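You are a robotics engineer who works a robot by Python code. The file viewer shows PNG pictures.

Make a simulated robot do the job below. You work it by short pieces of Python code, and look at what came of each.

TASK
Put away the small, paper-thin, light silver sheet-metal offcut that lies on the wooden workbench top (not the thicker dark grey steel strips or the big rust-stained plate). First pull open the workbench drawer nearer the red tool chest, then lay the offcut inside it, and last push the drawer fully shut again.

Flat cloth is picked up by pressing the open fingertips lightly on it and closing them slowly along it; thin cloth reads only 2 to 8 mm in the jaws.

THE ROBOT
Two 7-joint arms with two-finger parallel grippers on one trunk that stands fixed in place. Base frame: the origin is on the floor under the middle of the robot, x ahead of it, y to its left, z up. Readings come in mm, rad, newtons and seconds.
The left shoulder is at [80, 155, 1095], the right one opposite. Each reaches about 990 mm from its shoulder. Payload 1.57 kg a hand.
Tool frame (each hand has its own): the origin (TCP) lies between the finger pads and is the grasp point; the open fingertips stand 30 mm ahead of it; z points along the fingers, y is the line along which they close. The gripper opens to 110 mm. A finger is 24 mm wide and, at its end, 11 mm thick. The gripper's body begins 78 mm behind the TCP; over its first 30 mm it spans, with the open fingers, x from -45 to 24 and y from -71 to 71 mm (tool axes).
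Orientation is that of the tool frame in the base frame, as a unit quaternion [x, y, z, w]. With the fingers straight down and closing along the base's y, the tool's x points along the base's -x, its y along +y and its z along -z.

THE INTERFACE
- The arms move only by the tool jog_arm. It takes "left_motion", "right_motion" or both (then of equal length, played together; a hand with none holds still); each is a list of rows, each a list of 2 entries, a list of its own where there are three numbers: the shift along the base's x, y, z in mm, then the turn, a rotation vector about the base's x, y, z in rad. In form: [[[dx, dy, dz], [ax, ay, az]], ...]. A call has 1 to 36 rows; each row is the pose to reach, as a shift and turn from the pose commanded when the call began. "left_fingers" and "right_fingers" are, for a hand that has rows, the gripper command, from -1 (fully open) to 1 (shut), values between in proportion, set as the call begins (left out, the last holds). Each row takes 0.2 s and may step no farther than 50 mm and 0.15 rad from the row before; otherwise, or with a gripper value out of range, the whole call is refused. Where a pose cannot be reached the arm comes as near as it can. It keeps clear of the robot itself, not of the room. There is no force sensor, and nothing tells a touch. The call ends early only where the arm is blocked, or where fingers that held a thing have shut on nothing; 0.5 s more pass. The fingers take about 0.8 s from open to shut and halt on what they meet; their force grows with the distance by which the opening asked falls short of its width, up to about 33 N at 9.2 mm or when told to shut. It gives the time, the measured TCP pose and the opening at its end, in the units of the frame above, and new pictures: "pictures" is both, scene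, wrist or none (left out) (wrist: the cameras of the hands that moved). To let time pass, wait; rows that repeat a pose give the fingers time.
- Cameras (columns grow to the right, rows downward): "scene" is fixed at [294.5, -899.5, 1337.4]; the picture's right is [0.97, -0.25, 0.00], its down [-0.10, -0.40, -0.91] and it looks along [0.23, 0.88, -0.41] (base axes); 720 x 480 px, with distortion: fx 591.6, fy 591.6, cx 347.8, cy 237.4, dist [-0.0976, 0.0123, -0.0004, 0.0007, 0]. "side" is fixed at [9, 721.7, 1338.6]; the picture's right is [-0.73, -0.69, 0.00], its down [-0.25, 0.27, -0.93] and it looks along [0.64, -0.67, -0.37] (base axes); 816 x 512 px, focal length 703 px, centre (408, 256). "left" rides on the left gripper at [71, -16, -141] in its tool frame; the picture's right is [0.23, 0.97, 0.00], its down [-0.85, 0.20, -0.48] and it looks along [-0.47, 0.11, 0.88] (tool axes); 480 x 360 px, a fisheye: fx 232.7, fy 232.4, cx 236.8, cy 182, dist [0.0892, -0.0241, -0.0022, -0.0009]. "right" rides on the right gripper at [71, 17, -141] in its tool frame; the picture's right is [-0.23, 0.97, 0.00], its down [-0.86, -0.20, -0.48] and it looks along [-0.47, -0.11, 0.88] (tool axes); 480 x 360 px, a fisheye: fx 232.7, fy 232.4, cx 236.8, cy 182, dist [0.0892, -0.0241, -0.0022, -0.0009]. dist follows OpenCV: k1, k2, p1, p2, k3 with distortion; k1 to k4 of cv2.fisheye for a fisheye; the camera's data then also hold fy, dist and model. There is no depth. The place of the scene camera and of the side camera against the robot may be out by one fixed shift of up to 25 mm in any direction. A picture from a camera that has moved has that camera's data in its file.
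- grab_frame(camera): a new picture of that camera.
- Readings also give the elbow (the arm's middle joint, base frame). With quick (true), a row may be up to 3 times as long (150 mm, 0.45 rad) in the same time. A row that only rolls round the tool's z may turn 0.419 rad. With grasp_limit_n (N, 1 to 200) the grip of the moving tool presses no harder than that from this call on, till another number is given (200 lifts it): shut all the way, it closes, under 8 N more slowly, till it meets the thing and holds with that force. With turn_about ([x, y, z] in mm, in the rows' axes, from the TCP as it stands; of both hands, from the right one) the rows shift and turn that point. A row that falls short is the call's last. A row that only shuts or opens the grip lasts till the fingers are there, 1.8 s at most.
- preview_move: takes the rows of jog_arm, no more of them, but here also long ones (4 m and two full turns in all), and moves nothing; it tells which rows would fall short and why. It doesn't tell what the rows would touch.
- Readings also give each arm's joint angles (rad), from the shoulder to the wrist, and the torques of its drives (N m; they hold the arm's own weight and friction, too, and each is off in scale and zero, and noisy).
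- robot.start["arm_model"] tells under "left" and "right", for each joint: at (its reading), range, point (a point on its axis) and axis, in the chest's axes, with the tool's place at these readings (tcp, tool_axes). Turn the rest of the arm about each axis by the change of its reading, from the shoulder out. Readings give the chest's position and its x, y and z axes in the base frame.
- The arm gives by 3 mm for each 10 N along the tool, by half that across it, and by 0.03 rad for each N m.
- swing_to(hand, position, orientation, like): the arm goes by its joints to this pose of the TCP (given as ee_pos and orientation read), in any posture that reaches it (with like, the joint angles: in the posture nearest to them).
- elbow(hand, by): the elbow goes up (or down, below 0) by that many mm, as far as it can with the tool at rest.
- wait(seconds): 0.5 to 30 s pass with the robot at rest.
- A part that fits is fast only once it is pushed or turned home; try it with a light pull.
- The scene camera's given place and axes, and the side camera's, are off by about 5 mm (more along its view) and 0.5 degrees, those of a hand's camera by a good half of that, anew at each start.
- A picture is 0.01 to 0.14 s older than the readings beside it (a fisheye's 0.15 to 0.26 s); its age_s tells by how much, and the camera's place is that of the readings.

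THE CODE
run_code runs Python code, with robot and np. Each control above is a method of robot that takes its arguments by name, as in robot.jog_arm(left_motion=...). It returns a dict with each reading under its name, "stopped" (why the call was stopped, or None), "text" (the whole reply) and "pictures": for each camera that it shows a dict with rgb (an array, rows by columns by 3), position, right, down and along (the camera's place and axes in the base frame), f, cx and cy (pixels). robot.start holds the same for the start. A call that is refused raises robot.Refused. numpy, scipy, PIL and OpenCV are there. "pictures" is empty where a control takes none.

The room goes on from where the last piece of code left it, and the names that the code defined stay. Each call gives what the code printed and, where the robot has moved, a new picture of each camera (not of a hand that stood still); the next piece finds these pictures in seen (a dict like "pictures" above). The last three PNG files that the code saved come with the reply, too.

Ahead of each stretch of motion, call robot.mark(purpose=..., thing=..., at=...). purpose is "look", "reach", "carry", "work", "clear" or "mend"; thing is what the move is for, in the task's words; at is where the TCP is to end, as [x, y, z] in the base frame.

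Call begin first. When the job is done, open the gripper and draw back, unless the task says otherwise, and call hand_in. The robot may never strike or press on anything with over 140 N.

Request:
begin()

```text
The code runs in /workdir/runs/start0.
time_s: 0.0
left_ee_pos: [578.5, 344.4, 1121.6]
left_orientation: [0.0, 1.0, 0.0, -0.001]
left_gripper_width: 110.1
left_joint angles: [0.248, 0.346, -0.047, 1.503, -0.143, 1.25, -0.25]
left_joint torques: [-2.06, -19.31, 0.1, -8.81, 0.07, 0.0, 0.11]
left_elbow: [242.3, 250.2, 1438.4]
right_ee_pos: [638.5, -173.4, 1153.6]
right_orientation: [0.001, 1.0, 0.0, 0.0]
right_gripper_width: 110.3
right_joint angles: [-0.08, 0.454, -0.044, 1.321, -0.143, 1.374, 0.07]
right_joint torques: [-3.27, -19.79, 0.81, -7.43, -0.01, 0.05, -0.07]
right_elbow: [284.5, -195.4, 1426.5]
chest position: [82.6, 0.5, 1094.6]
chest axes: [[1.0, 0.0, -0.0034], [0.0, 1.0, -0.0004], [0.0034, 0.0004, 1.0]]
at 0 s; pictures: scene, right, left, side
```

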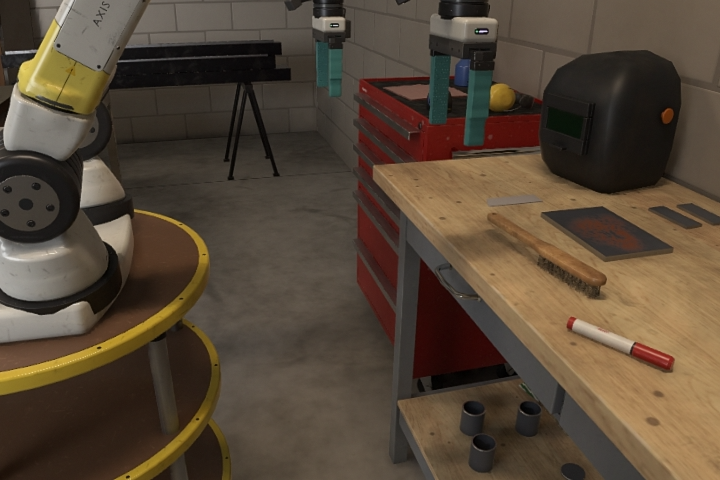

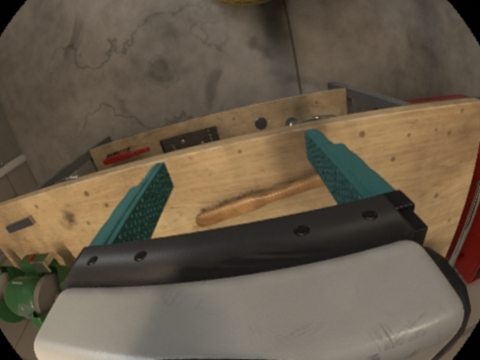

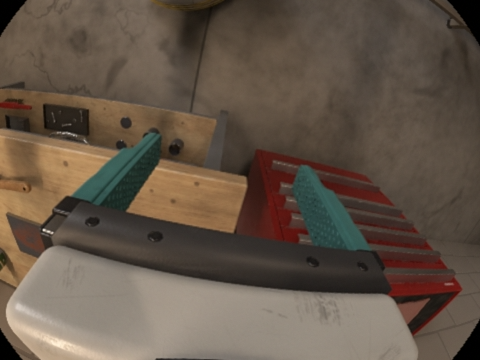

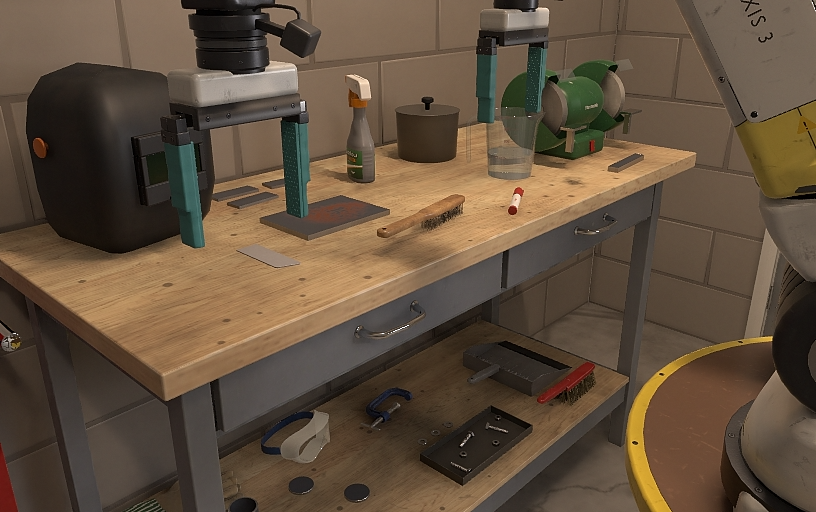

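```python
import cv2, json
from PIL import Image
s=robot.start
print(s.keys())
print(s['text'])
print(json.dumps(s['arm_model'],default=lambda x:np.array(x).tolist()))
for k,p in s['pictures'].items():
    print(k,{a:b for a,b in p.items() if a!='rgb'})
P=s['pictures']
def crop(p,x0,y0,x1,y1,sc,name):
    im=Image.fromarray(p['rgb'] if isinstance(p,dict) else p).crop((x0,y0,x1,y1)).resize((int((x1-x0)*sc),int((y1-y0)*sc)),Image.BICUBIC)
    im.save(name)
crop(P['side'],200,200,480,380,4,'a.png')
crop(P['scene'],400,160,680,340,4,'b.png')
```

```text
dict_keys(['stopped', 'text', 'time_s', 'left_ee_pos', 'left_orientation', 'left_gripper_width', 'left_joint angles', 'left_joint torques', 'left_elbow', 'right_ee_pos', 'right_orientation', 'right_gripper_width', 'right_joint angles', 'right_joint torques', 'right_elbow', 'chest position', 'chest axes', 'pictures', 'arm_model'])
time_s: 0.0
left_ee_pos: [578.5, 344.4, 1121.6]
left_orientation: [0.0, 1.0, 0.0, -0.001]
left_gripper_width: 110.1
left_joint angles: [0.248, 0.346, -0.047, 1.503, -0.143, 1.25, -0.25]
left_joint torques: [-2.06, -19.31, 0.1, -8.81, 0.07, 0.0, 0.11]
left_elbow: [242.3, 250.2, 1438.4]
right_ee_pos: [638.5, -173.4, 1153.6]
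right_orientation: [0.001, 1.0, 0.0, 0.0]
right_gripper_width: 110.3
right_joint angles: [-0.08, 0.454, -0.044, 1.321, -0.143, 1.374, 0.07]
right_joint torques: [-3.27, -19.79, 0.81, -7.43, -0.01, 0.05, -0.07]
right_elbow: [284.5, -195.4, 1426.5]
chest position: [82.6, 0.5, 1094.6]
chest axes: [[1.0, 0.0, -0.0034], [0.0, 1.0, -0.0004], [0.0034, 0.0004, 1.0]]
{"left": {"at": [0.24819, 0.34558, -0.04747, 1.50186, -0.14382, 1.24896, -0.25028], "range": [[-2.25147, 2.25147], [-1.46608, 2.05949], [-2.56563, 2.56563], [0.03491, 2.56563], [-2.86234, 2.86234], [-2.00713, 2.00713], [-3.00197, 3.00197]], "point": [[-3.2, 130.7, -147.6], [-3.7, 154.6, 0.4], [34.6, 181.8, 108.3], [158.6, 253.9, 345.6], [271.2, 288.4, 347.2], [489.0, 344.0, 273.7], [489.4, 344.0, 203.7]], "axis": [[-0.0033, 0.1589, 0.9873], [-0.2451, 0.957, -0.1549], [-0.3252, -0.2317, -0.9168], [-0.2882, 0.9477, -0.1373], [-0.9209, -0.235, 0.311], [-0.2476, 0.9689, -0.001], [-0.0057, -0.0004, 1.0]], "slides": [false, false, false, false, false, false, false], "tcp": [490.4, 344.1, 30.7], "tool_axes": [[-1.0, 0.0, -0.0057], [0.0, 1.0, 0.0004], [0.0057, 0.0004, -1.0]]}, "right": {"at": [-0.08011, 0.45309, -0.04294, 1.32121, -0.14399, 1.3734, 0.07016], "range": [[-2.25147, 2.25147], [-1.46608, 2.05949], [-2.56563, 2.56563], [0.03491, 2.56563], [-2.86234, 2.86234], [-2.00713, 2.00713], [-3.00197, 3.00197]], "point": [[-3.2, -131.5, -147.7], [-3.7, -155.4, 0.3], [47.3, -168.2, 105.6], [201.0, -194.4, 334.9], [317.6, -191.7, 351.1], [549.2, -175.5, 306.2], [549.6, -175.5, 236.2]], "axis": [[0.0033, 0.1597, -0.9872], [-0.0805, 0.984, 0.1589], [0.4333, -0.109, 0.8946], [-0.042, 0.9891, 0.1409], [0.9794, 0.0686, -0.19], [-0.0699, 0.9976, 0.0001], [0.0062, 0.0005, -1.0]], "slides": [false, false, false, false, false, false, false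], "tcp": [550.7, -175.4, 63.2], "tool_axes": [[-1.0, 0.0001, -0.0062], [0.0001, 1.0, 0.0005], [0.0062, 0.0005, -1.0]]}}
scene {'position': array([ 294.5, -899.5, 1337.4]), 'right': array([ 0.9685, -0.2489,  0.    ]), 'down': array([-0.1016, -0.3951, -0.913 ]), 'along': array([ 0.2273,  0.8842, -0.408 ]), 'f': 591.6, 'cx': 347.8, 'cy': 237.4, 'fy': 591.6, 'dist': array([-0.0976,  0.0123, -0.0004,  0.0007,  0.    ]), 'model': 'radial', 'age_s': 0.029}
right {'position': array([ 566.7, -158. , 1295.4]), 'right': array([ 2.274e-01,  9.738e-01, -6.000e-04]), 'down': array([ 0.8553, -0.1994,  0.4781]), 'along': array([ 0.4655, -0.1091, -0.8783]), 'f': 232.7, 'cx': 236.8, 'cy': 182.0, 'fy': 232.4, 'dist': array([ 0.0892, -0.0241, -0.0022, -0.0009]), 'model': 'fisheye', 'age_s': 0.231}
left {'position': array([ 507.2,  327.6, 1261.5]), 'right': array([-0.2283,  0.9735, -0.0015]), 'down': array([0.8557, 0.2014, 0.4766]), 'along': array([ 0.4643,  0.1076, -0.8791]), 'f': 232.7, 'cx': 236.8, 'cy': 182.0, 'fy': 232.4, 'dist': array([ 0.0892, -0.0241, -0.0022, -0.0009]), 'model': 'fisheye', 'age_s': 0.161}
side {'position': array([   9. ,  721.7, 1338.6]), 'right': array([-0.7261, -0.6876,  0.    ]), 'down': array([-0.2537,  0.2679, -0.9295]), 'along': array([ 0.6391, -0.6749, -0.3689]), 'f': 703.4, 'cx': 408.0, 'cy': 256.0, 'age_s': 0.032}
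at 0 s; pictures: a.png, b.png
```

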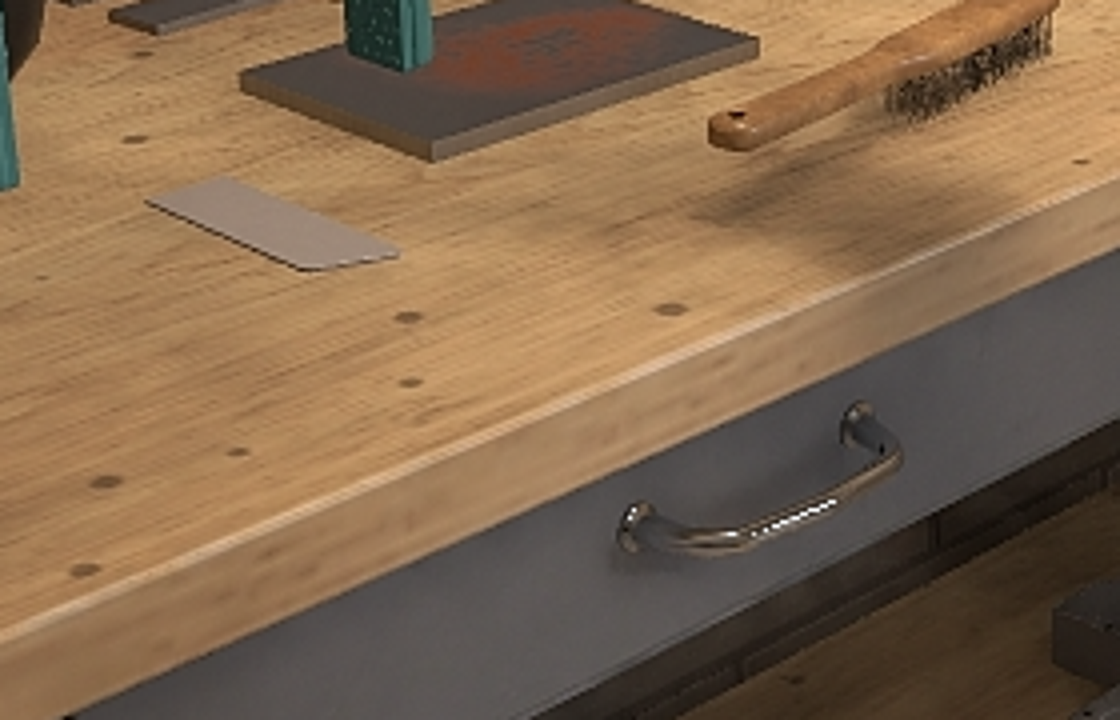

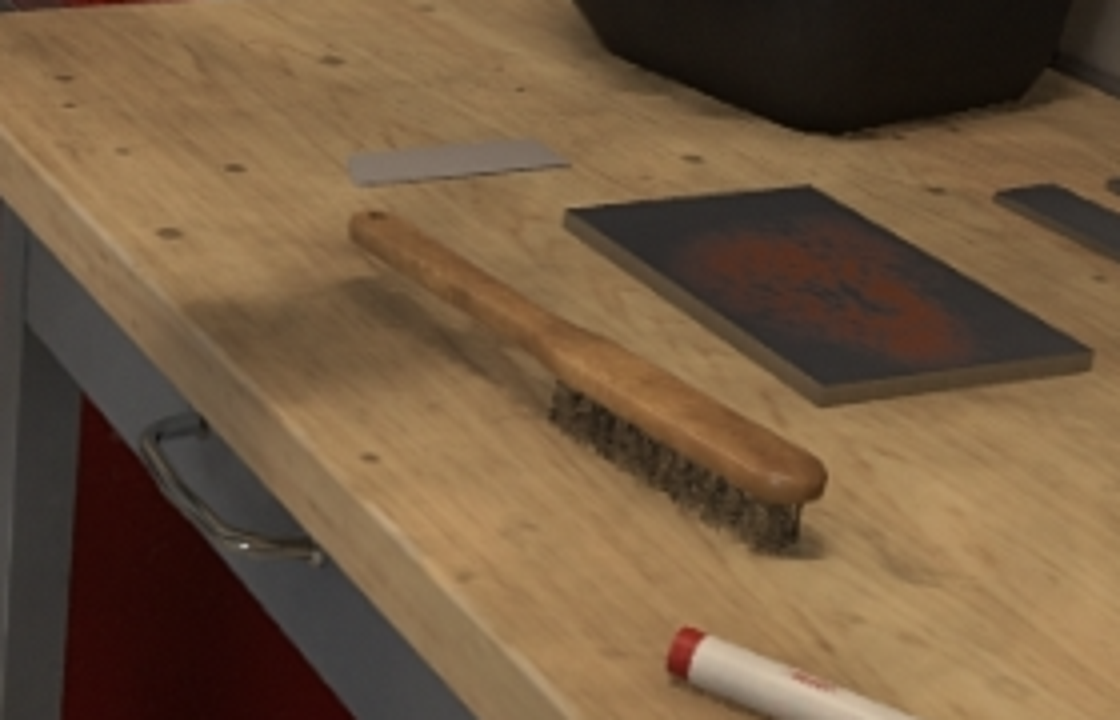

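```python
from scipy.spatial.transform import Rotation as Rot
from scipy.optimize import least_squares
def Kof(p): return np.array([[p['f'],0,p['cx']],[0,p.get('fy',p['f']),p['cy']],[0,0,1.]])
def Rof(p): return np.array([p['right'],p['down'],p['along']],float).T
def ray(p,uv):
    uv=np.array(uv,float).reshape(1,1,2);K=Kof(p)
    m=p.get('model')
    if m=='fisheye': n=cv2.fisheye.undistortPoints(uv,K,np.array(p['dist'],float)).ravel()
    elif m=='radial': n=cv2.undistortPoints(uv,K,np.array(p['dist'],float)).ravel()
    else: n=np.array([(uv[0,0,0]-p['cx'])/p['f'],(uv[0,0,1]-p['cy'])/p['f']])
    d=Rof(p)@np.array([n[0],n[1],1.]);return np.array(p['position'],float),d/np.linalg.norm(d)
def proj(p,X):
    X=np.atleast_2d(np.array(X,float));c=(X-p['position'])@Rof(p);K=Kof(p);m=p.get('model')
    if m=='fisheye': u=cv2.fisheye.projectPoints(c.reshape(-1,1,3),np.zeros(3),np.zeros(3),K,np.array(p['dist'],float))[0]
    else: u=cv2.projectPoints(c.reshape(-1,1,3),np.zeros(3),np.zeros(3),K,np.array(p.get('dist',np.zeros(5)),float))[0]
    return u.reshape(-1,2)
def tri(*obs):
    A=np.zeros((3,3));b=np.zeros(3);rs=[]
    for p,uv in obs:
        o,d=ray(p,uv);M=np.eye(3)-np.outer(d,d);A+=M;b+=M@o;rs.append((o,M))
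    X=np.linalg.solve(A,b)
    return X.round(1),[round(float(np.linalg.norm(M@(X-o))),1) for o,M in rs]
def onz(p,uv,z):
    o,d=ray(p,uv);return o+d*(z-o[2])/d[2]
def avg(cam,n=8):
    fs=[robot.grab_frame(camera=cam)['pictures'][cam] for i in range(n)]
    p=dict(fs[-1]);p['rgb']=np.mean([f['rgb'].astype(float) for f in fs],0).round().astype(np.uint8);return p
P0={c:avg(c,6) for c in ['scene','side','left','right']}
def gcrop(p,x0,y0,x1,y1,sc,name,step=10,gain=1,pts=None):
    a=(p['rgb'] if isinstance(p,dict) else p)
    im=cv2.resize(a[y0:y1,x0:x1],None,fx=sc,fy=sc,interpolation=cv2.INTER_CUBIC)
    im=np.clip(im.astype(float)*gain,0,255).astype(np.uint8).copy()
    for x in range((x0//step+1)*step,x1,step):
        X=int((x-x0+.5)*sc);cv2.line(im,(X,0),(X,8),(0,255,0),1);cv2.putText(im,str(x),(X-12,20),0,.38,(0,255,0),1)
    for y in range((y0//step+1)*step,y1,step):
        Y=int((y-y0+.5)*sc);cv2.line(im,(0,Y),(8,Y),(0,255,0),1);cv2.putText(im,str(y),(10,Y+4),0,.38,(0,255,0),1)
    if pts is not None:
        for u,v in pts: cv2.circle(im,(int((u-x0+.5)*sc),int((v-y0+.5)*sc)),3,(255,0,255),1)
    Image.fromarray(im).save(name)
gcrop(P0['left'],0,60,280,280,4,'a.png',20,1.3)
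gcrop(P0['right'],180,60,480,240,4,'b.png',20,1.3)
gcrop(P0['side'],130,180,450,420,4,'c.png',20)
S,C=P0['side'],P0['scene']
f=lambda x,y:(200+x/4-.5,200+y/4-.5)
g=lambda x,y:(400+x/4-.5,160+y/4-.5)
for n,a,b in [('plate c',f(433,143),g(566,210)),('plate d',f(241,72),g(810,185)),('plate e',f(758,38),g(822,386)),('knot1',f(670,309),g(169,233)),('knot2',f(408,317),g(236,168)),('knot3',f(410,382),g(123,151)),('knot4',f(106,482),g(65,77)),('knot5',f(1081,161),g(370,458)),
  ('off1',f(146,202),g(534,140)),('off2',f(226,176),g(571,164)),('off3',f(400,254),g(358,186)),('off4',f(305,269),g(347,158)),('h1',f(634,527),g(198,423)),('h2',f(856,424),g(320,553))]:
    print(n,tri((S,a),(C,b)))
```

```text
plate c (array([911.8,  17.3, 926.2]), [1.2, 1.2])
plate d (array([1050.4,   17.5,  926.3]), [1.3, 1.3])
plate e (array([ 911.9, -180.4,  926.3]), [2.1, 2.1])
knot1 (array([723.8,  56.3, 917.3]), [0.8, 0.8])
knot2 (array([790.3, 128.6, 917.3]), [0.5, 0.5])
knot3 (array([743.5, 165. , 917.6]), [0.5, 0.5])
knot4 (array([755.4, 283. , 917.9]), [0.2, 0.2])
knot5 (array([ 711.1, -175.3,  917.2]), [1.5, 1.5])
off1 (array([961.5, 129.2, 917.7]), [0.9, 0.9])
off2 (array([960.1,  90.3, 918.7]), [1.2, 1.2])
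off3 (array([840.6,  92.2, 917.1]), [1.3, 1.3])
off4 (array([852.9, 128.9, 917.9]), [1.5, 1.5])
h1 (array([747. ,  56. , 815.3]), [2.1, 2.1])
h2 (array([749.3, -75.2, 814.1]), [1.8, 1.8])
at 0 s; pictures: a.png, b.png, c.png
```

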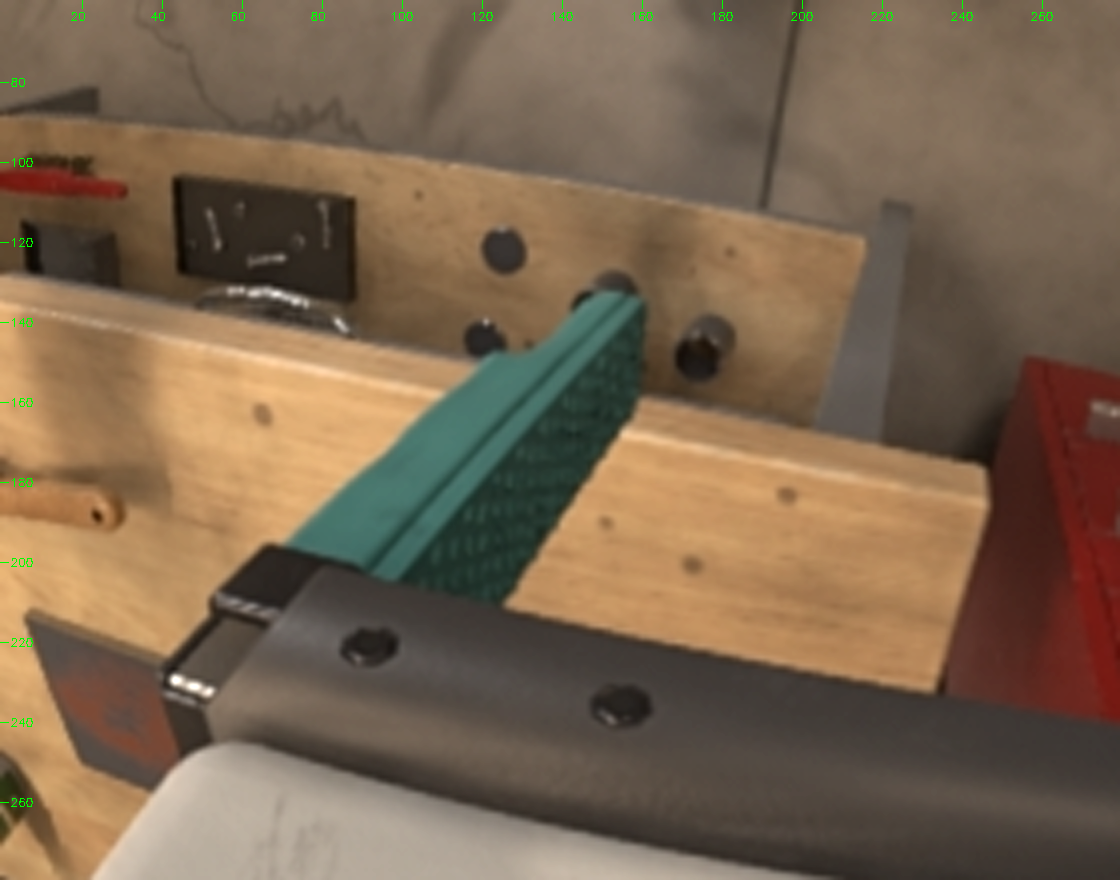

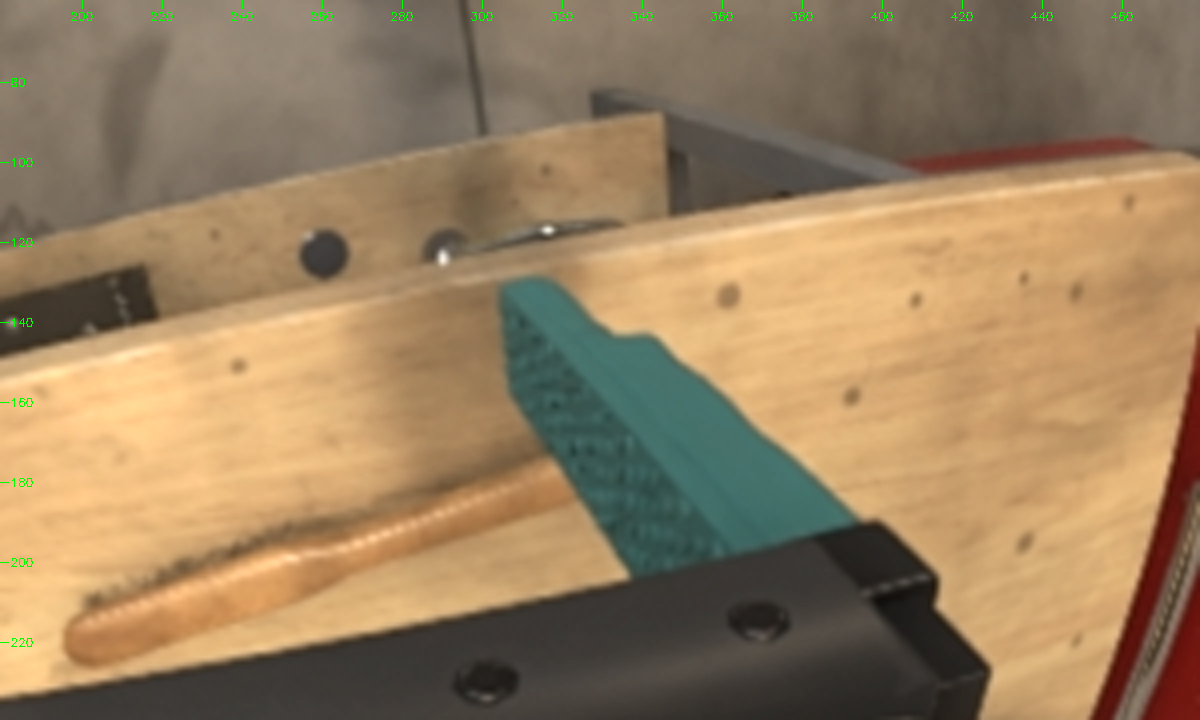

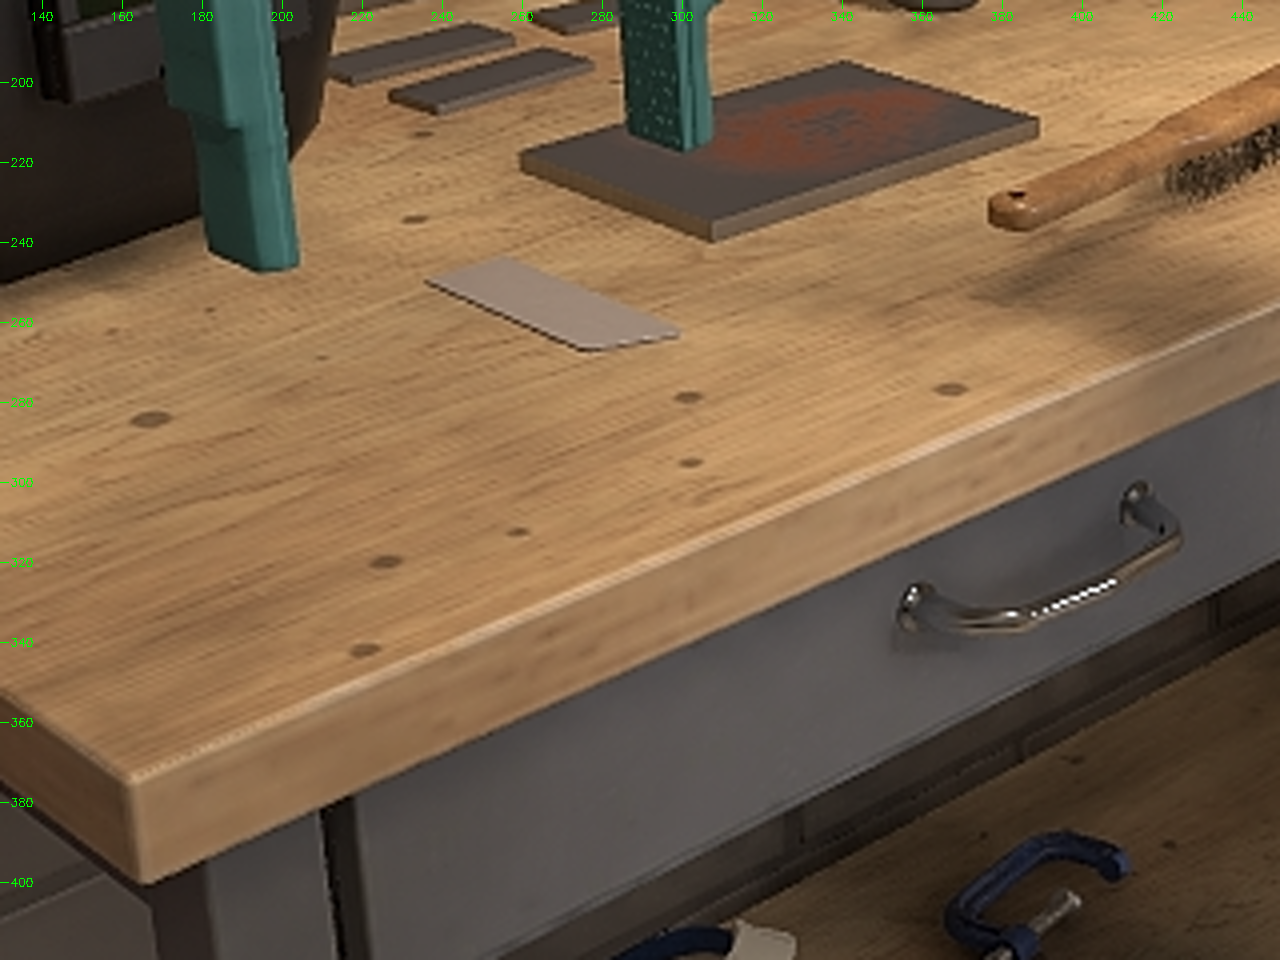

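```python
L,Rr=P0['left'],P0['right']
fl=lambda x,y:(0+x/4-.5,60+y/4-.5)
fr=lambda x,y:(180+x/4-.5,60+y/4-.5)
fs=lambda x,y:(130+x/4-.5,180+y/4-.5)
for n,a,b,c in [('knot1',fl(262,413),fr(728,296),fs(950,389)),('knot4',fl(692,565),fr(1076,292),fs(386,562)),('k6',fl(605,522),fr(1024,278),fs(517,532)),('k7',fl(786,495),fr(1129,203),fs(365,651))]:
    print(n,tri((L,a),(Rr,b)),onz(S,c,917.4).round(1))
print('disc',tri((L,fl(504,250)),(Rr,fr(324,254))),tri((S,(356.5,492)),(C,(572,471))))
def tips(st,h):
    R=Rot.from_quat(st[h+'_orientation']).as_matrix();w=st[h+'_gripper_width']/2
    return np.array([np.array(st[h+'_ee_pos'])+R@np.array([x,sy*(w+t),30]) for sy in(-1,1) for x in(-12,12) for t in(0,11)])
T=np.vstack([tips(s,'left'),tips(s,'right')])
gcrop(S,150,80,570,270,3,'a.png',20,1.3,proj(S,T))
gcrop(C,300,40,510,160,6,'b.png',20,1.5,proj(C,T))
gcrop(L,100,100,360,260,4,'c.png',20,1.3,proj(L,T[:8]))
```

```text
knot1 (array([726.4,  40.8, 908.7]), [1.5, 1.5]) [725.2  55.4 917.4]
knot4 (array([757. , 264.6, 910.1]), [0.8, 0.8]) [755.7 282.7 917.4]
k6 (array([743.7, 222.3, 909.9]), [0.9, 0.9]) [742.8 239.8 917.4]
k7 (array([710.5, 302.2, 910.4]), [0.7, 0.7]) [707.9 321.3 917.4]
disc (array([ 841. , -113.5,  274.6]), [1.4, 1.4]) (array([ 982.1, -101.9,  312.7]), [43.6, 43.6])
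at 0 s; pictures: a.png, b.png, c.png
```

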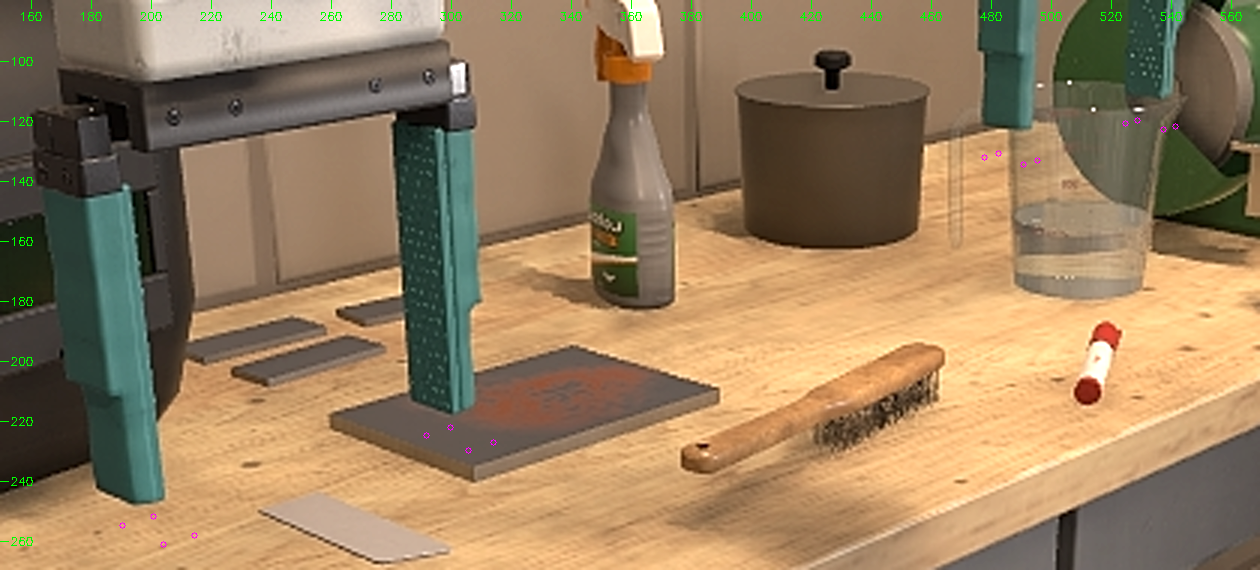

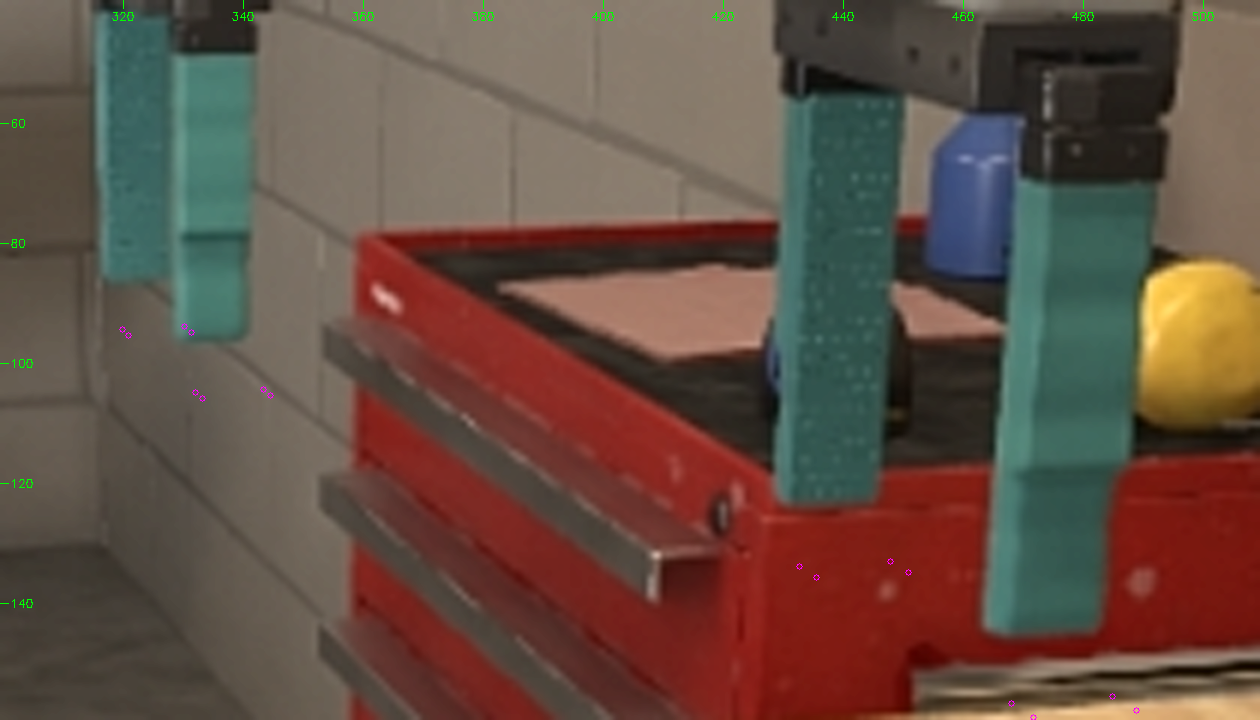

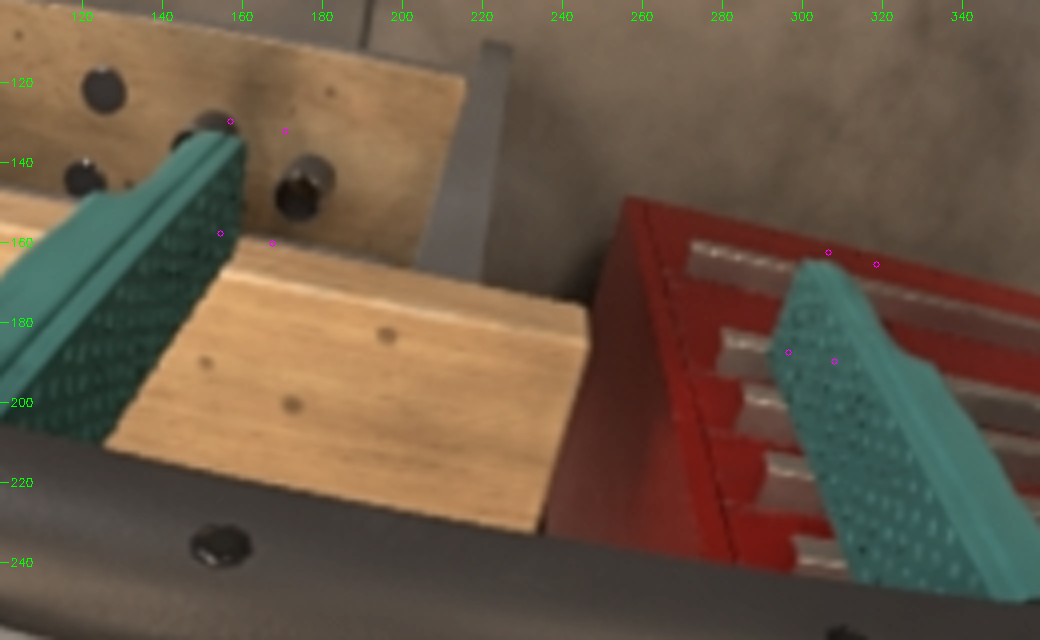

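```python
def tile(items,name,cols=2,half=20,sc=12,gain=1.4):
    ims=[]
    for p,(u,v),pts in items:
        x0=int(u)-half;y0=int(v)-half
        gcrop(p,x0,y0,x0+2*half,y0+2*half,sc,'/tmp/t.bmp',5,gain,pts);ims.append(np.array(Image.open('/tmp/t.bmp')));print(x0,y0)
    while len(ims)%cols: ims.append(np.zeros_like(ims[0]))
    Image.fromarray(np.vstack([np.hstack(ims[i:i+cols]) for i in range(0,len(ims),cols)])).save(name)
tile([(L,(158,146),proj(L,T[:8])),(L,(303,176),proj(L,T[:8])),(Rr,(166,176),proj(Rr,T[8:])),(Rr,(312,143),proj(Rr,T[8:]))],'a.png')
tile([(S,(193,240),None),(S,(297,210),None),(S,(486,118),None),(S,(533,108),None)],'b.png')
print(proj(L,T[:8]).round(1),proj(Rr,T[8:]).round(1))
```

```text
138 126
283 156
146 156
292 123
173 220
277 190
466 98
513 88
[[167.7 160.5]
 [154.7 157.8]
 [170.9 132.5]
 [157.2 129.8]
 [296.7 187.5]
 [308.2 190. ]
 [306.5 162.6]
 [318.5 165.5]] [[179.3 186.1]
 [167.7 188.5]
 [169.7 161.3]
 [157.7 164.2]
 [307.5 159.7]
 [320.3 157.1]
 [304.5 132. ]
 [318.  129.4]]
at 0 s; pictures: a.png, b.png
```

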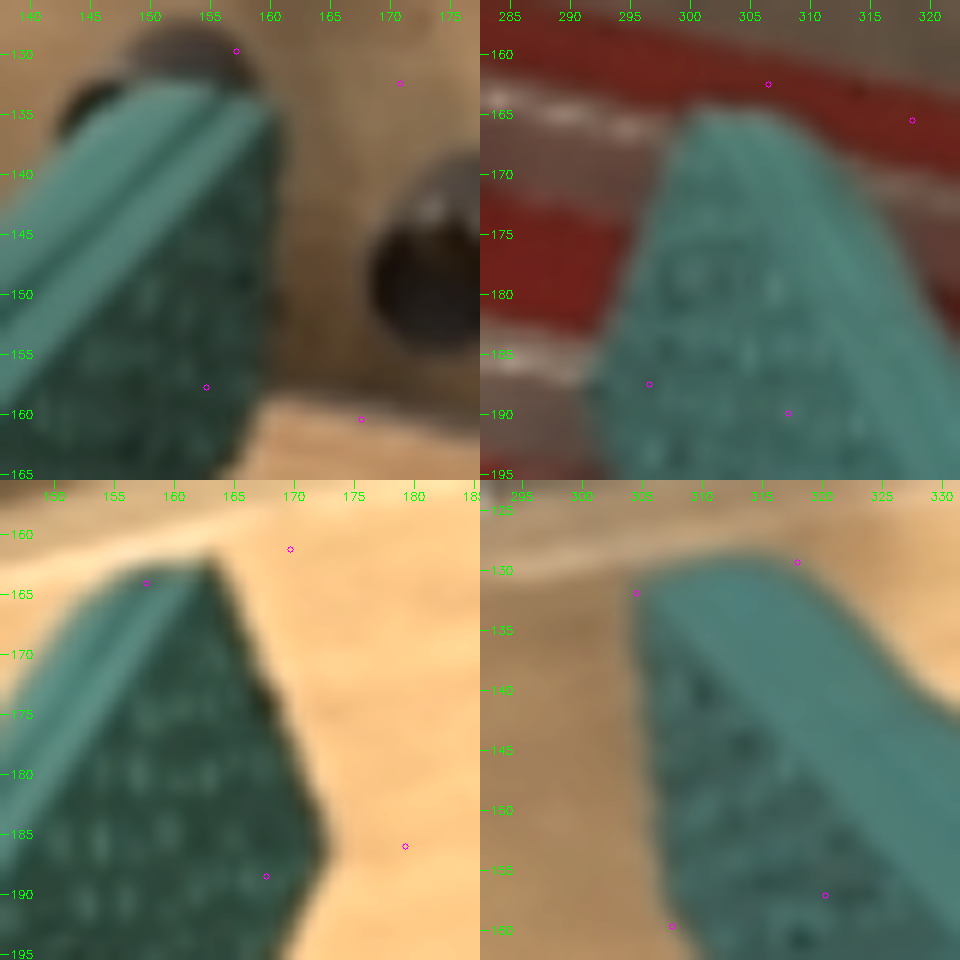

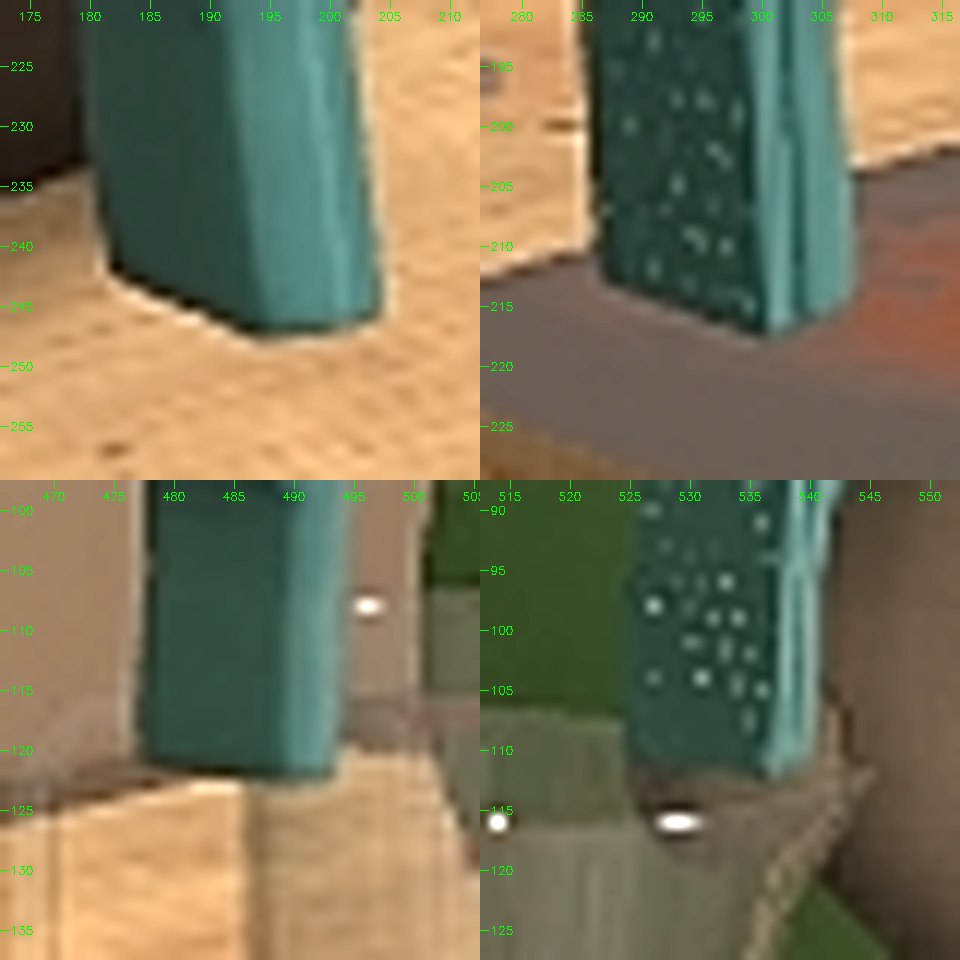

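```python
def refine(p,uv,r=4):
    a=p['rgb'].astype(float).mean(2);u,v=uv
    for it in range(3):
        x0,y0=int(round(u)),int(round(v));w=a[y0-r:y0+r+1,x0-r-2:x0+r+3]
        bg=np.median(w);d=bg-w;d=np.clip(d-0.4*d.max(),0,None)
        yy,xx=np.mgrid[y0-r:y0+r+1,x0-r-2:x0+r+3];u,v=(d*xx).sum()/d.sum(),(d*yy).sum()/d.sum()
    return (u,v) if np.hypot(u-uv[0],v-uv[1])<1.2 else uv
views={'S':('side',S,None),'C':('scene',C,None),'L0':('left',L,s),'R0':('right',Rr,s)}
feat={ # name: (on table?, {view:uv})
'k1':(1,{'L0':fl(262,413),'R0':fr(728,296),'S':fs(950,389),'C':g(169,233)}),
'k2':(1,{'R0':fr(852,396),'S':f(408,317),'C':g(236,168)}),
'k3':(1,{'R0':fr(916,300),'S':f(410,382),'C':g(123,151)}),
'k4':(1,{'L0':fl(692,565),'R0':fr(1076,292),'S':fs(386,562),'C':g(65,77)}),
'k5':(1,{'R0':fr(238,366),'S':f(1081,161),'C':g(370,458)}),
'k6':(1,{'L0':fl(605,522),'R0':fr(1024,278),'S':fs(517,532),'C':g(69,105)}),
'k7':(1,{'L0':fl(786,495),'R0':fr(1129,203),'S':fs(365,651)}),
'k8':(1,{'R0':fr(1024,543),'S':fs(151,419),'C':g(333,61)}),
'k9':(1,{'S':fs(414,219),'C':g(692,159)}),
}
for k,(t,o) in feat.items():
    for v in o:o[v]=refine(views[v][1],o[v],3)
feat.update({'pc':(0,{'S':f(433,143),'C':g(566,210)}),'pd':(0,{'S':f(241,72),'C':g(810,185)}),'pe':(0,{'S':f(758,38),'C':g(822,386),'L0':fl(25,618)}),
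 'disc':(0,{'L0':fl(504,250),'R0':fr(324,254),'S':(356.5,491.5)}),'corner':(0,{'L0':fl(990,503),'S':fs(132,778),'C':(373,166)})})
gc=lambda x,y:(300+x/6-.5,40+y/6-.5)
# fingertip obs: view, state, hand, sy, x, t, uv
tipobs=[('L0',s,'left',-1,-1,0,(159.7,160)),('L0',s,'left',-1,1,0,(161,134.5)),('L0',s,'left',1,-1,0,(291,188)),('L0',s,'left',1,1,0,(300,164)),
('R0',s,'right',-1,-1,0,(173,186.5)),('R0',s,'right',-1,1,0,(163.5,161.5)),('R0',s,'right',1,-1,0,(307.5,157.5)),('R0',s,'right',1,1,0,(304,130.3)),
('S',s,'left',-1,-1,0,(286.3,213)),('S',s,'left',-1,1,0,(300.3,217.8)),('S',s,'left',1,1,0,(204.5,246)),('S',s,'left',1,-1,1,(181,242.5)),
('S',s,'right',-1,-1,0,(524.7,111)),('S',s,'right',-1,1,0,(536.3,112.4)),('S',s,'right',1,1,0,(493.5,122)),('S',s,'right',1,-1,1,(476.3,121.3)),
('C',s,'right',1,1,0,gc(775,505)),('C',s,'right',1,-1,0,gc(879,502)),('C',s,'right',-1,-1,1,gc(1103,632)),('C',s,'right',-1,1,0,gc(982,624)),
('C',s,'left',1,1,0,gc(104,282)),('C',s,'left',-1,-1,1,gc(246,340)),('C',s,'left',-1,1,0,gc(172,338))]
names=['side','scene','left','right']
def corr(cam,p,x):
    i=names.index(cam);d=x[6*i:6*i+6];q=dict(p);R=Rof(p)
    q['position']=np.array(p['position'])+R@d[:3]+(x[24:27] if i<2 else 0)
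    R2=R@Rot.from_rotvec(d[3:]).as_matrix();q['right'],q['down'],q['along']=R2.T;return q
def BA(verbose=True):
    ks=list(feat)
    X0=np.array([tri(*[(views[v][1],uv) for v,uv in feat[k][1].items()])[0] for k in ks])
    x0=np.r_[np.zeros(27),910,0,0,0,X0.ravel()]
    def res(x,show=False):
        cs={v:corr(c,p,x) for v,(c,p,_) in views.items()};r=[]
        for j,k in enumerate(ks):
            X=x[31+3*j:34+3*j]
            for v,uv in feat[k][1].items():
                e=proj(cs[v],X)[0]-uv;r+=list(e/(0.35 if feat[k][0] else .7))
                if show and np.abs(e).max()>.8:print(k,v,e.round(1))
            if feat[k][0]:r.append((X[2]-x[27])/.4)
        for v,st,h,sy,sx,t,uv in tipobs:
            R=Rot.from_quat(st[h+'_orientation']).as_matrix()
            X=np.array(st[h+'_ee_pos'])+R@[sx*(12+x[30]),sy*(st[h+'_gripper_width']/2+x[28]+t*10),30+x[29]]
            e=proj(cs[v],X)[0]-uv;r+=list(e/.8)
            if show and np.abs(e).max()>.8:print('tip',v,h,e.round(1))
        for i in range(4):
            k=1 if i<2 else .6
            r+=list(x[6*i:6*i+3]/(np.array([4,4,7])*k))+list(x[6*i+3:6*i+6]/(.007*k))
        r+=list(x[24:27]/15)+[x[28]/1.,x[29]/1.,x[30]/.7]
        return np.array(r)
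    o=least_squares(res,x0,x_scale='jac');x=o.x
    sd=np.sqrt(np.diag(np.linalg.inv(o.jac.T@o.jac)))
    if verbose:
        res(x,True);np.set_printoptions(suppress=True,precision=3)
        print(o.cost,x[:24].reshape(4,6),x[24:31],sd[24:31])
        for j,k in enumerate(ks):print(k,x[31+3*j:34+3*j].round(1),sd[31+3*j:34+3*j].round(1))
    return x
cal=BA()
Sc,Cc,Lc,Rc=[corr(n,p,cal) for n,p in zip(names,[S,C,L,Rr])]
gcrop(S,340,285,440,355,12,'a.png',5,1.6)
gcrop(C,425,250,495,310,14,'b.png',5,2.2)
gcrop(S,228,235,308,275,14,'c.png',5,1.2)
```

```text
k5 S [-0.9  0.3]
pe L0 [-0.2 -1.6]
disc L0 [0.2 9.5]
disc R0 [9.8 6.3]
disc S [9.1 3.3]
tip L0 left [-0.4  2. ]
tip L0 left [0.5 0.8]
tip L0 left [0.9 0.6]
tip R0 right [-1.  0.]
tip R0 right [0.8 1.5]
tip R0 right [1.6 0.7]
tip S left [0.3 0.9]
tip S left [0.2 1. ]
tip S left [1.6 0.6]
tip S left [2.  0.8]
tip S right [0.4 1.2]
tip S right [1.  1.4]
tip S right [1.5 0.8]
tip C right [1.8 0.1]
tip C right [-0.8 -0.2]
tip C right [-1.3 -0.4]
tip C right [-0.8 -0. ]
415.8390661450022 [[-1.715 -1.095  9.558 -0.003  0.011 -0.004]
 [-2.902  0.579  1.58  -0.004  0.001 -0.002]
 [ 6.098 -2.896  4.311 -0.009 -0.002  0.004]
 [ 0.471 -1.328 11.158 -0.005  0.012 -0.003]] [ 10.755  -3.802 -12.277 902.795  -0.396  -1.176  -0.63 ] [3.823 3.884 3.356 1.265 0.287 0.93  0.193]
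k1 [729.3  43.9 902.8] [0.8 0.7 1.3]
k2 [794.  116.  902.9] [1.  0.7 1.3]
k3 [748.4 152.2 902.8] [0.9 0.7 1.3]
k4 [760.5 269.6 902.9] [1.  0.7 1.3]
k5 [ 715.8 -184.9  903.2] [0.8 0.7 1.3]
k6 [747.4 226.7 902.7] [0.9 0.7 1.3]
k7 [713.6 308.  902.8] [0.9 0.7 1.3]
k8 [920.2 263.5 902.7] [1.6 1.1 1.3]
k9 [1032.1   74.2  902.4] [2.1 1.1 1.4]
pc [913.9   4.7 912. ] [1.9 1.4 1.7]
pd [1050.6    4.4  911.9] [2.5 1.5 1.8]
pe [ 914.3 -191.2  913.1] [1.8 1.4 1.7]
disc [864.6 -72.4 343.5] [3.5 2.6 5.1]
corner [699.  394.5 901.3] [1.3 1.  1.6]
at 0 s; pictures: a.png, b.png, c.png
```

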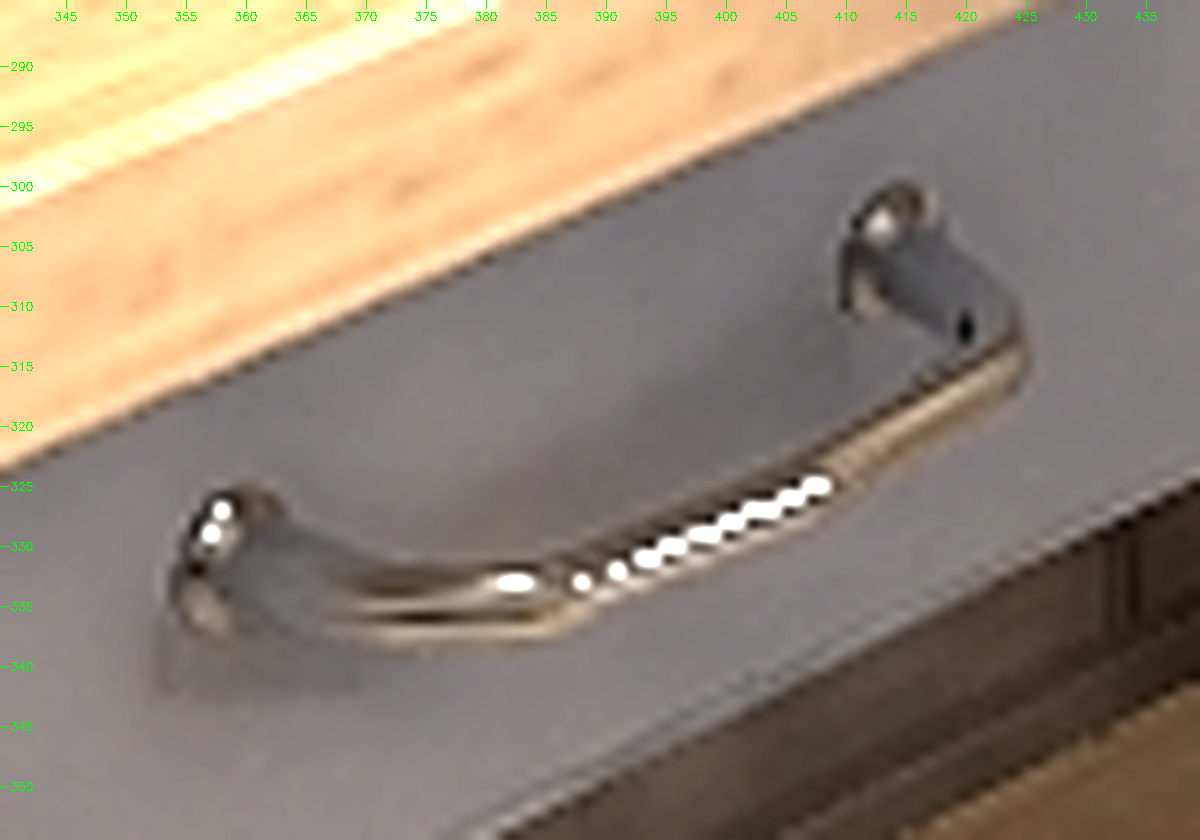

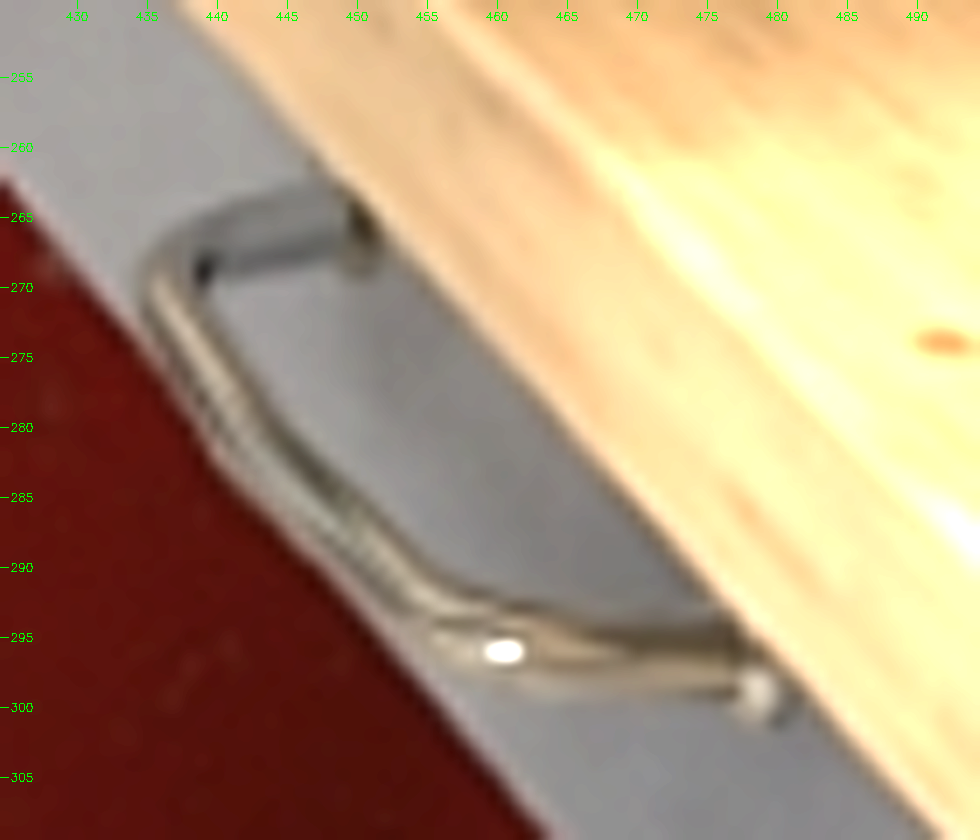

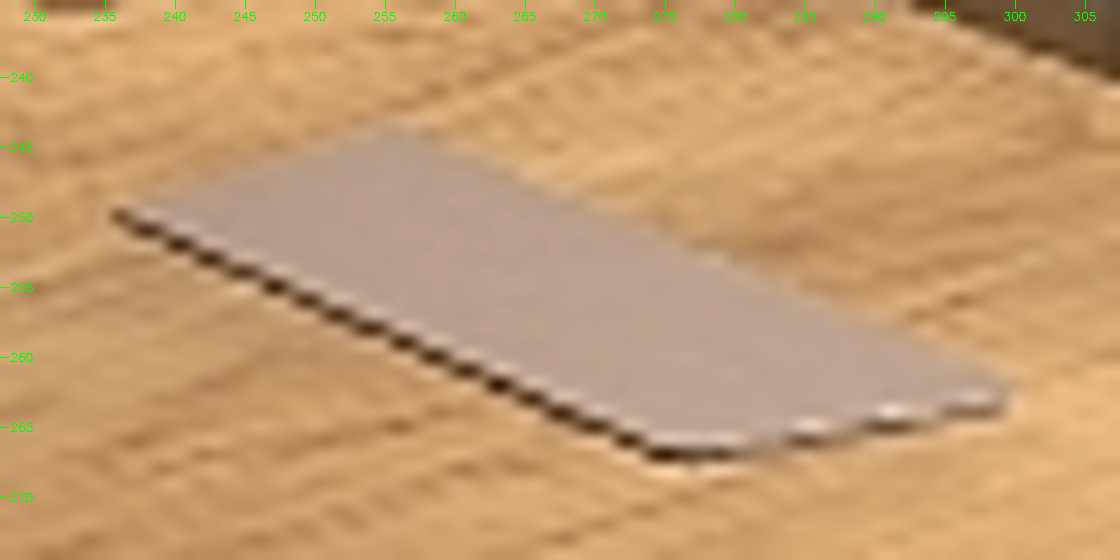

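```python
del feat['disc']
cal=BA()
Sc,Cc,Lc,Rc=[corr(n,p,cal) for n,p in zip(names,[S,C,L,Rr])]
ZT=cal[27]
for n,a,b in [('h1',(358.5,331.3),(449.5,265)),('h2',(413.5,305),(478.5,297)),('b1',(385,334.5),(442.5,281)),('b2',(408,324.5),(454.5,293))]:
    print(n,tri((Sc,a),(Cc,b)))
for uv in [(235.5,249.5),(256,243.3),(300,262.8),(279,266.7),(274,266.3)]:print('off',onz(Sc,uv,ZT+1).round(1))
for uv in [fs(132,778),fs(700,545),fs(1270,310),(695,153)]:print('edge',onz(Sc,uv,ZT-1).round(1))
def onx(p,uv,x):
    o,d=ray(p,uv);return o+d*(x-o[0])/d[0]
def ortho(p,x0,x1,y0,y1,z,sc=2):
    xs=np.arange(x1,x0,-1/sc);ys=np.arange(y1,y0,-1/sc)
    G=np.stack(np.meshgrid(xs,ys,indexing='ij'),-1);X=np.c_[G.reshape(-1,2),np.full(G.shape[0]*G.shape[1],z)]
    u=proj(p,X).reshape(G.shape).astype(np.float32)
    im=cv2.remap(p['rgb'],u[...,0],u[...,1],cv2.INTER_CUBIC)
    st=50 if sc<3 else 20
    for x in range(int(x0//st+1)*st,int(x1),st):Y=int((x1-x)*sc);cv2.line(im,(0,Y),(10,Y),(0,255,0),1);cv2.putText(im,str(x),(12,Y+4),0,.4,(0,255,0),1)
    for y in range(int(y0//st+1)*st,int(y1),st):X=int((y1-y)*sc);cv2.line(im,(X,0),(X,10),(0,255,0),1);cv2.putText(im,str(y),(X-12,22),0,.4,(0,255,0),1)
    return im
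Image.fromarray(np.hstack([ortho(Sc,650,1250,-250,450,ZT,1),ortho(Cc,650,1250,-250,450,ZT,1)])).save('a.png')
gcrop(S,150,180,700,470,2.4,'b.png',20,1.8)
```

```text
tip L0 left [-0.7  1. ]
tip C right [1.7 0. ]
tip C right [-0.8 -0.2]
18.316205690125436 [[-0.759  0.844  6.012 -0.     0.003  0.002]
 [-1.253 -0.358 -1.362 -0.003  0.004 -0.004]
 [ 5.128 -0.506  0.938  0.     0.005  0.004]
 [ 2.736  0.309  5.867  0.001  0.001 -0.   ]] [  4.413  -7.266 -14.075 901.147   0.754  -0.419  -0.419] [3.846 3.895 3.359 1.268 0.296 0.931 0.197]
k1 [729.6  44.4 901.1] [0.8 0.7 1.3]
k2 [795.5 116.9 901.2] [1.  0.7 1.3]
k3 [749.3 153.3 901.1] [0.9 0.7 1.3]
k4 [761.4 270.9 901.2] [1.  0.7 1.3]
k5 [ 716.2 -185.8  901.1] [0.8 0.7 1.3]
k6 [748.1 227.8 901. ] [0.9 0.7 1.3]
k7 [713.8 309.4 901.2] [1.  0.7 1.3]
k8 [923.5 265.  901.2] [1.6 1.1 1.3]
k9 [1036.8   75.5  901.1] [2.2 1.2 1.4]
pc [917.    5.5 910.7] [1.9 1.4 1.7]
pd [1055.3    5.4  911.1] [2.6 1.6 1.8]
pe [ 917.2 -191.4  910.9] [1.8 1.5 1.7]
corner [698.9 396.5 899.9] [1.4 1.  1.6]
h1 (array([753.3,  43.6, 799.5]), [0.5, 0.5])
h2 (array([753.7, -85.4, 799.7]), [1.1, 1.1])
b1 (array([726.6,   9.2, 787.7]), [3.1, 3.1])
b2 (array([727. , -42.9, 788. ]), [0.8, 0.8])
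off [969.4 116.3 902.1]
off [968.9  75.9 902.1]
off [845.6  80.  902.1]
off [856.8 112.5 902.1]
off [863.8 116.8 902.1]
edge [699.3 396.1 900.1]
edge [697.3 191.  900.1]
edge [ 695.5 -101.   900.1]
edge [  697.1 -1085.    900.1]
at 0 s; pictures: a.png, b.png
```

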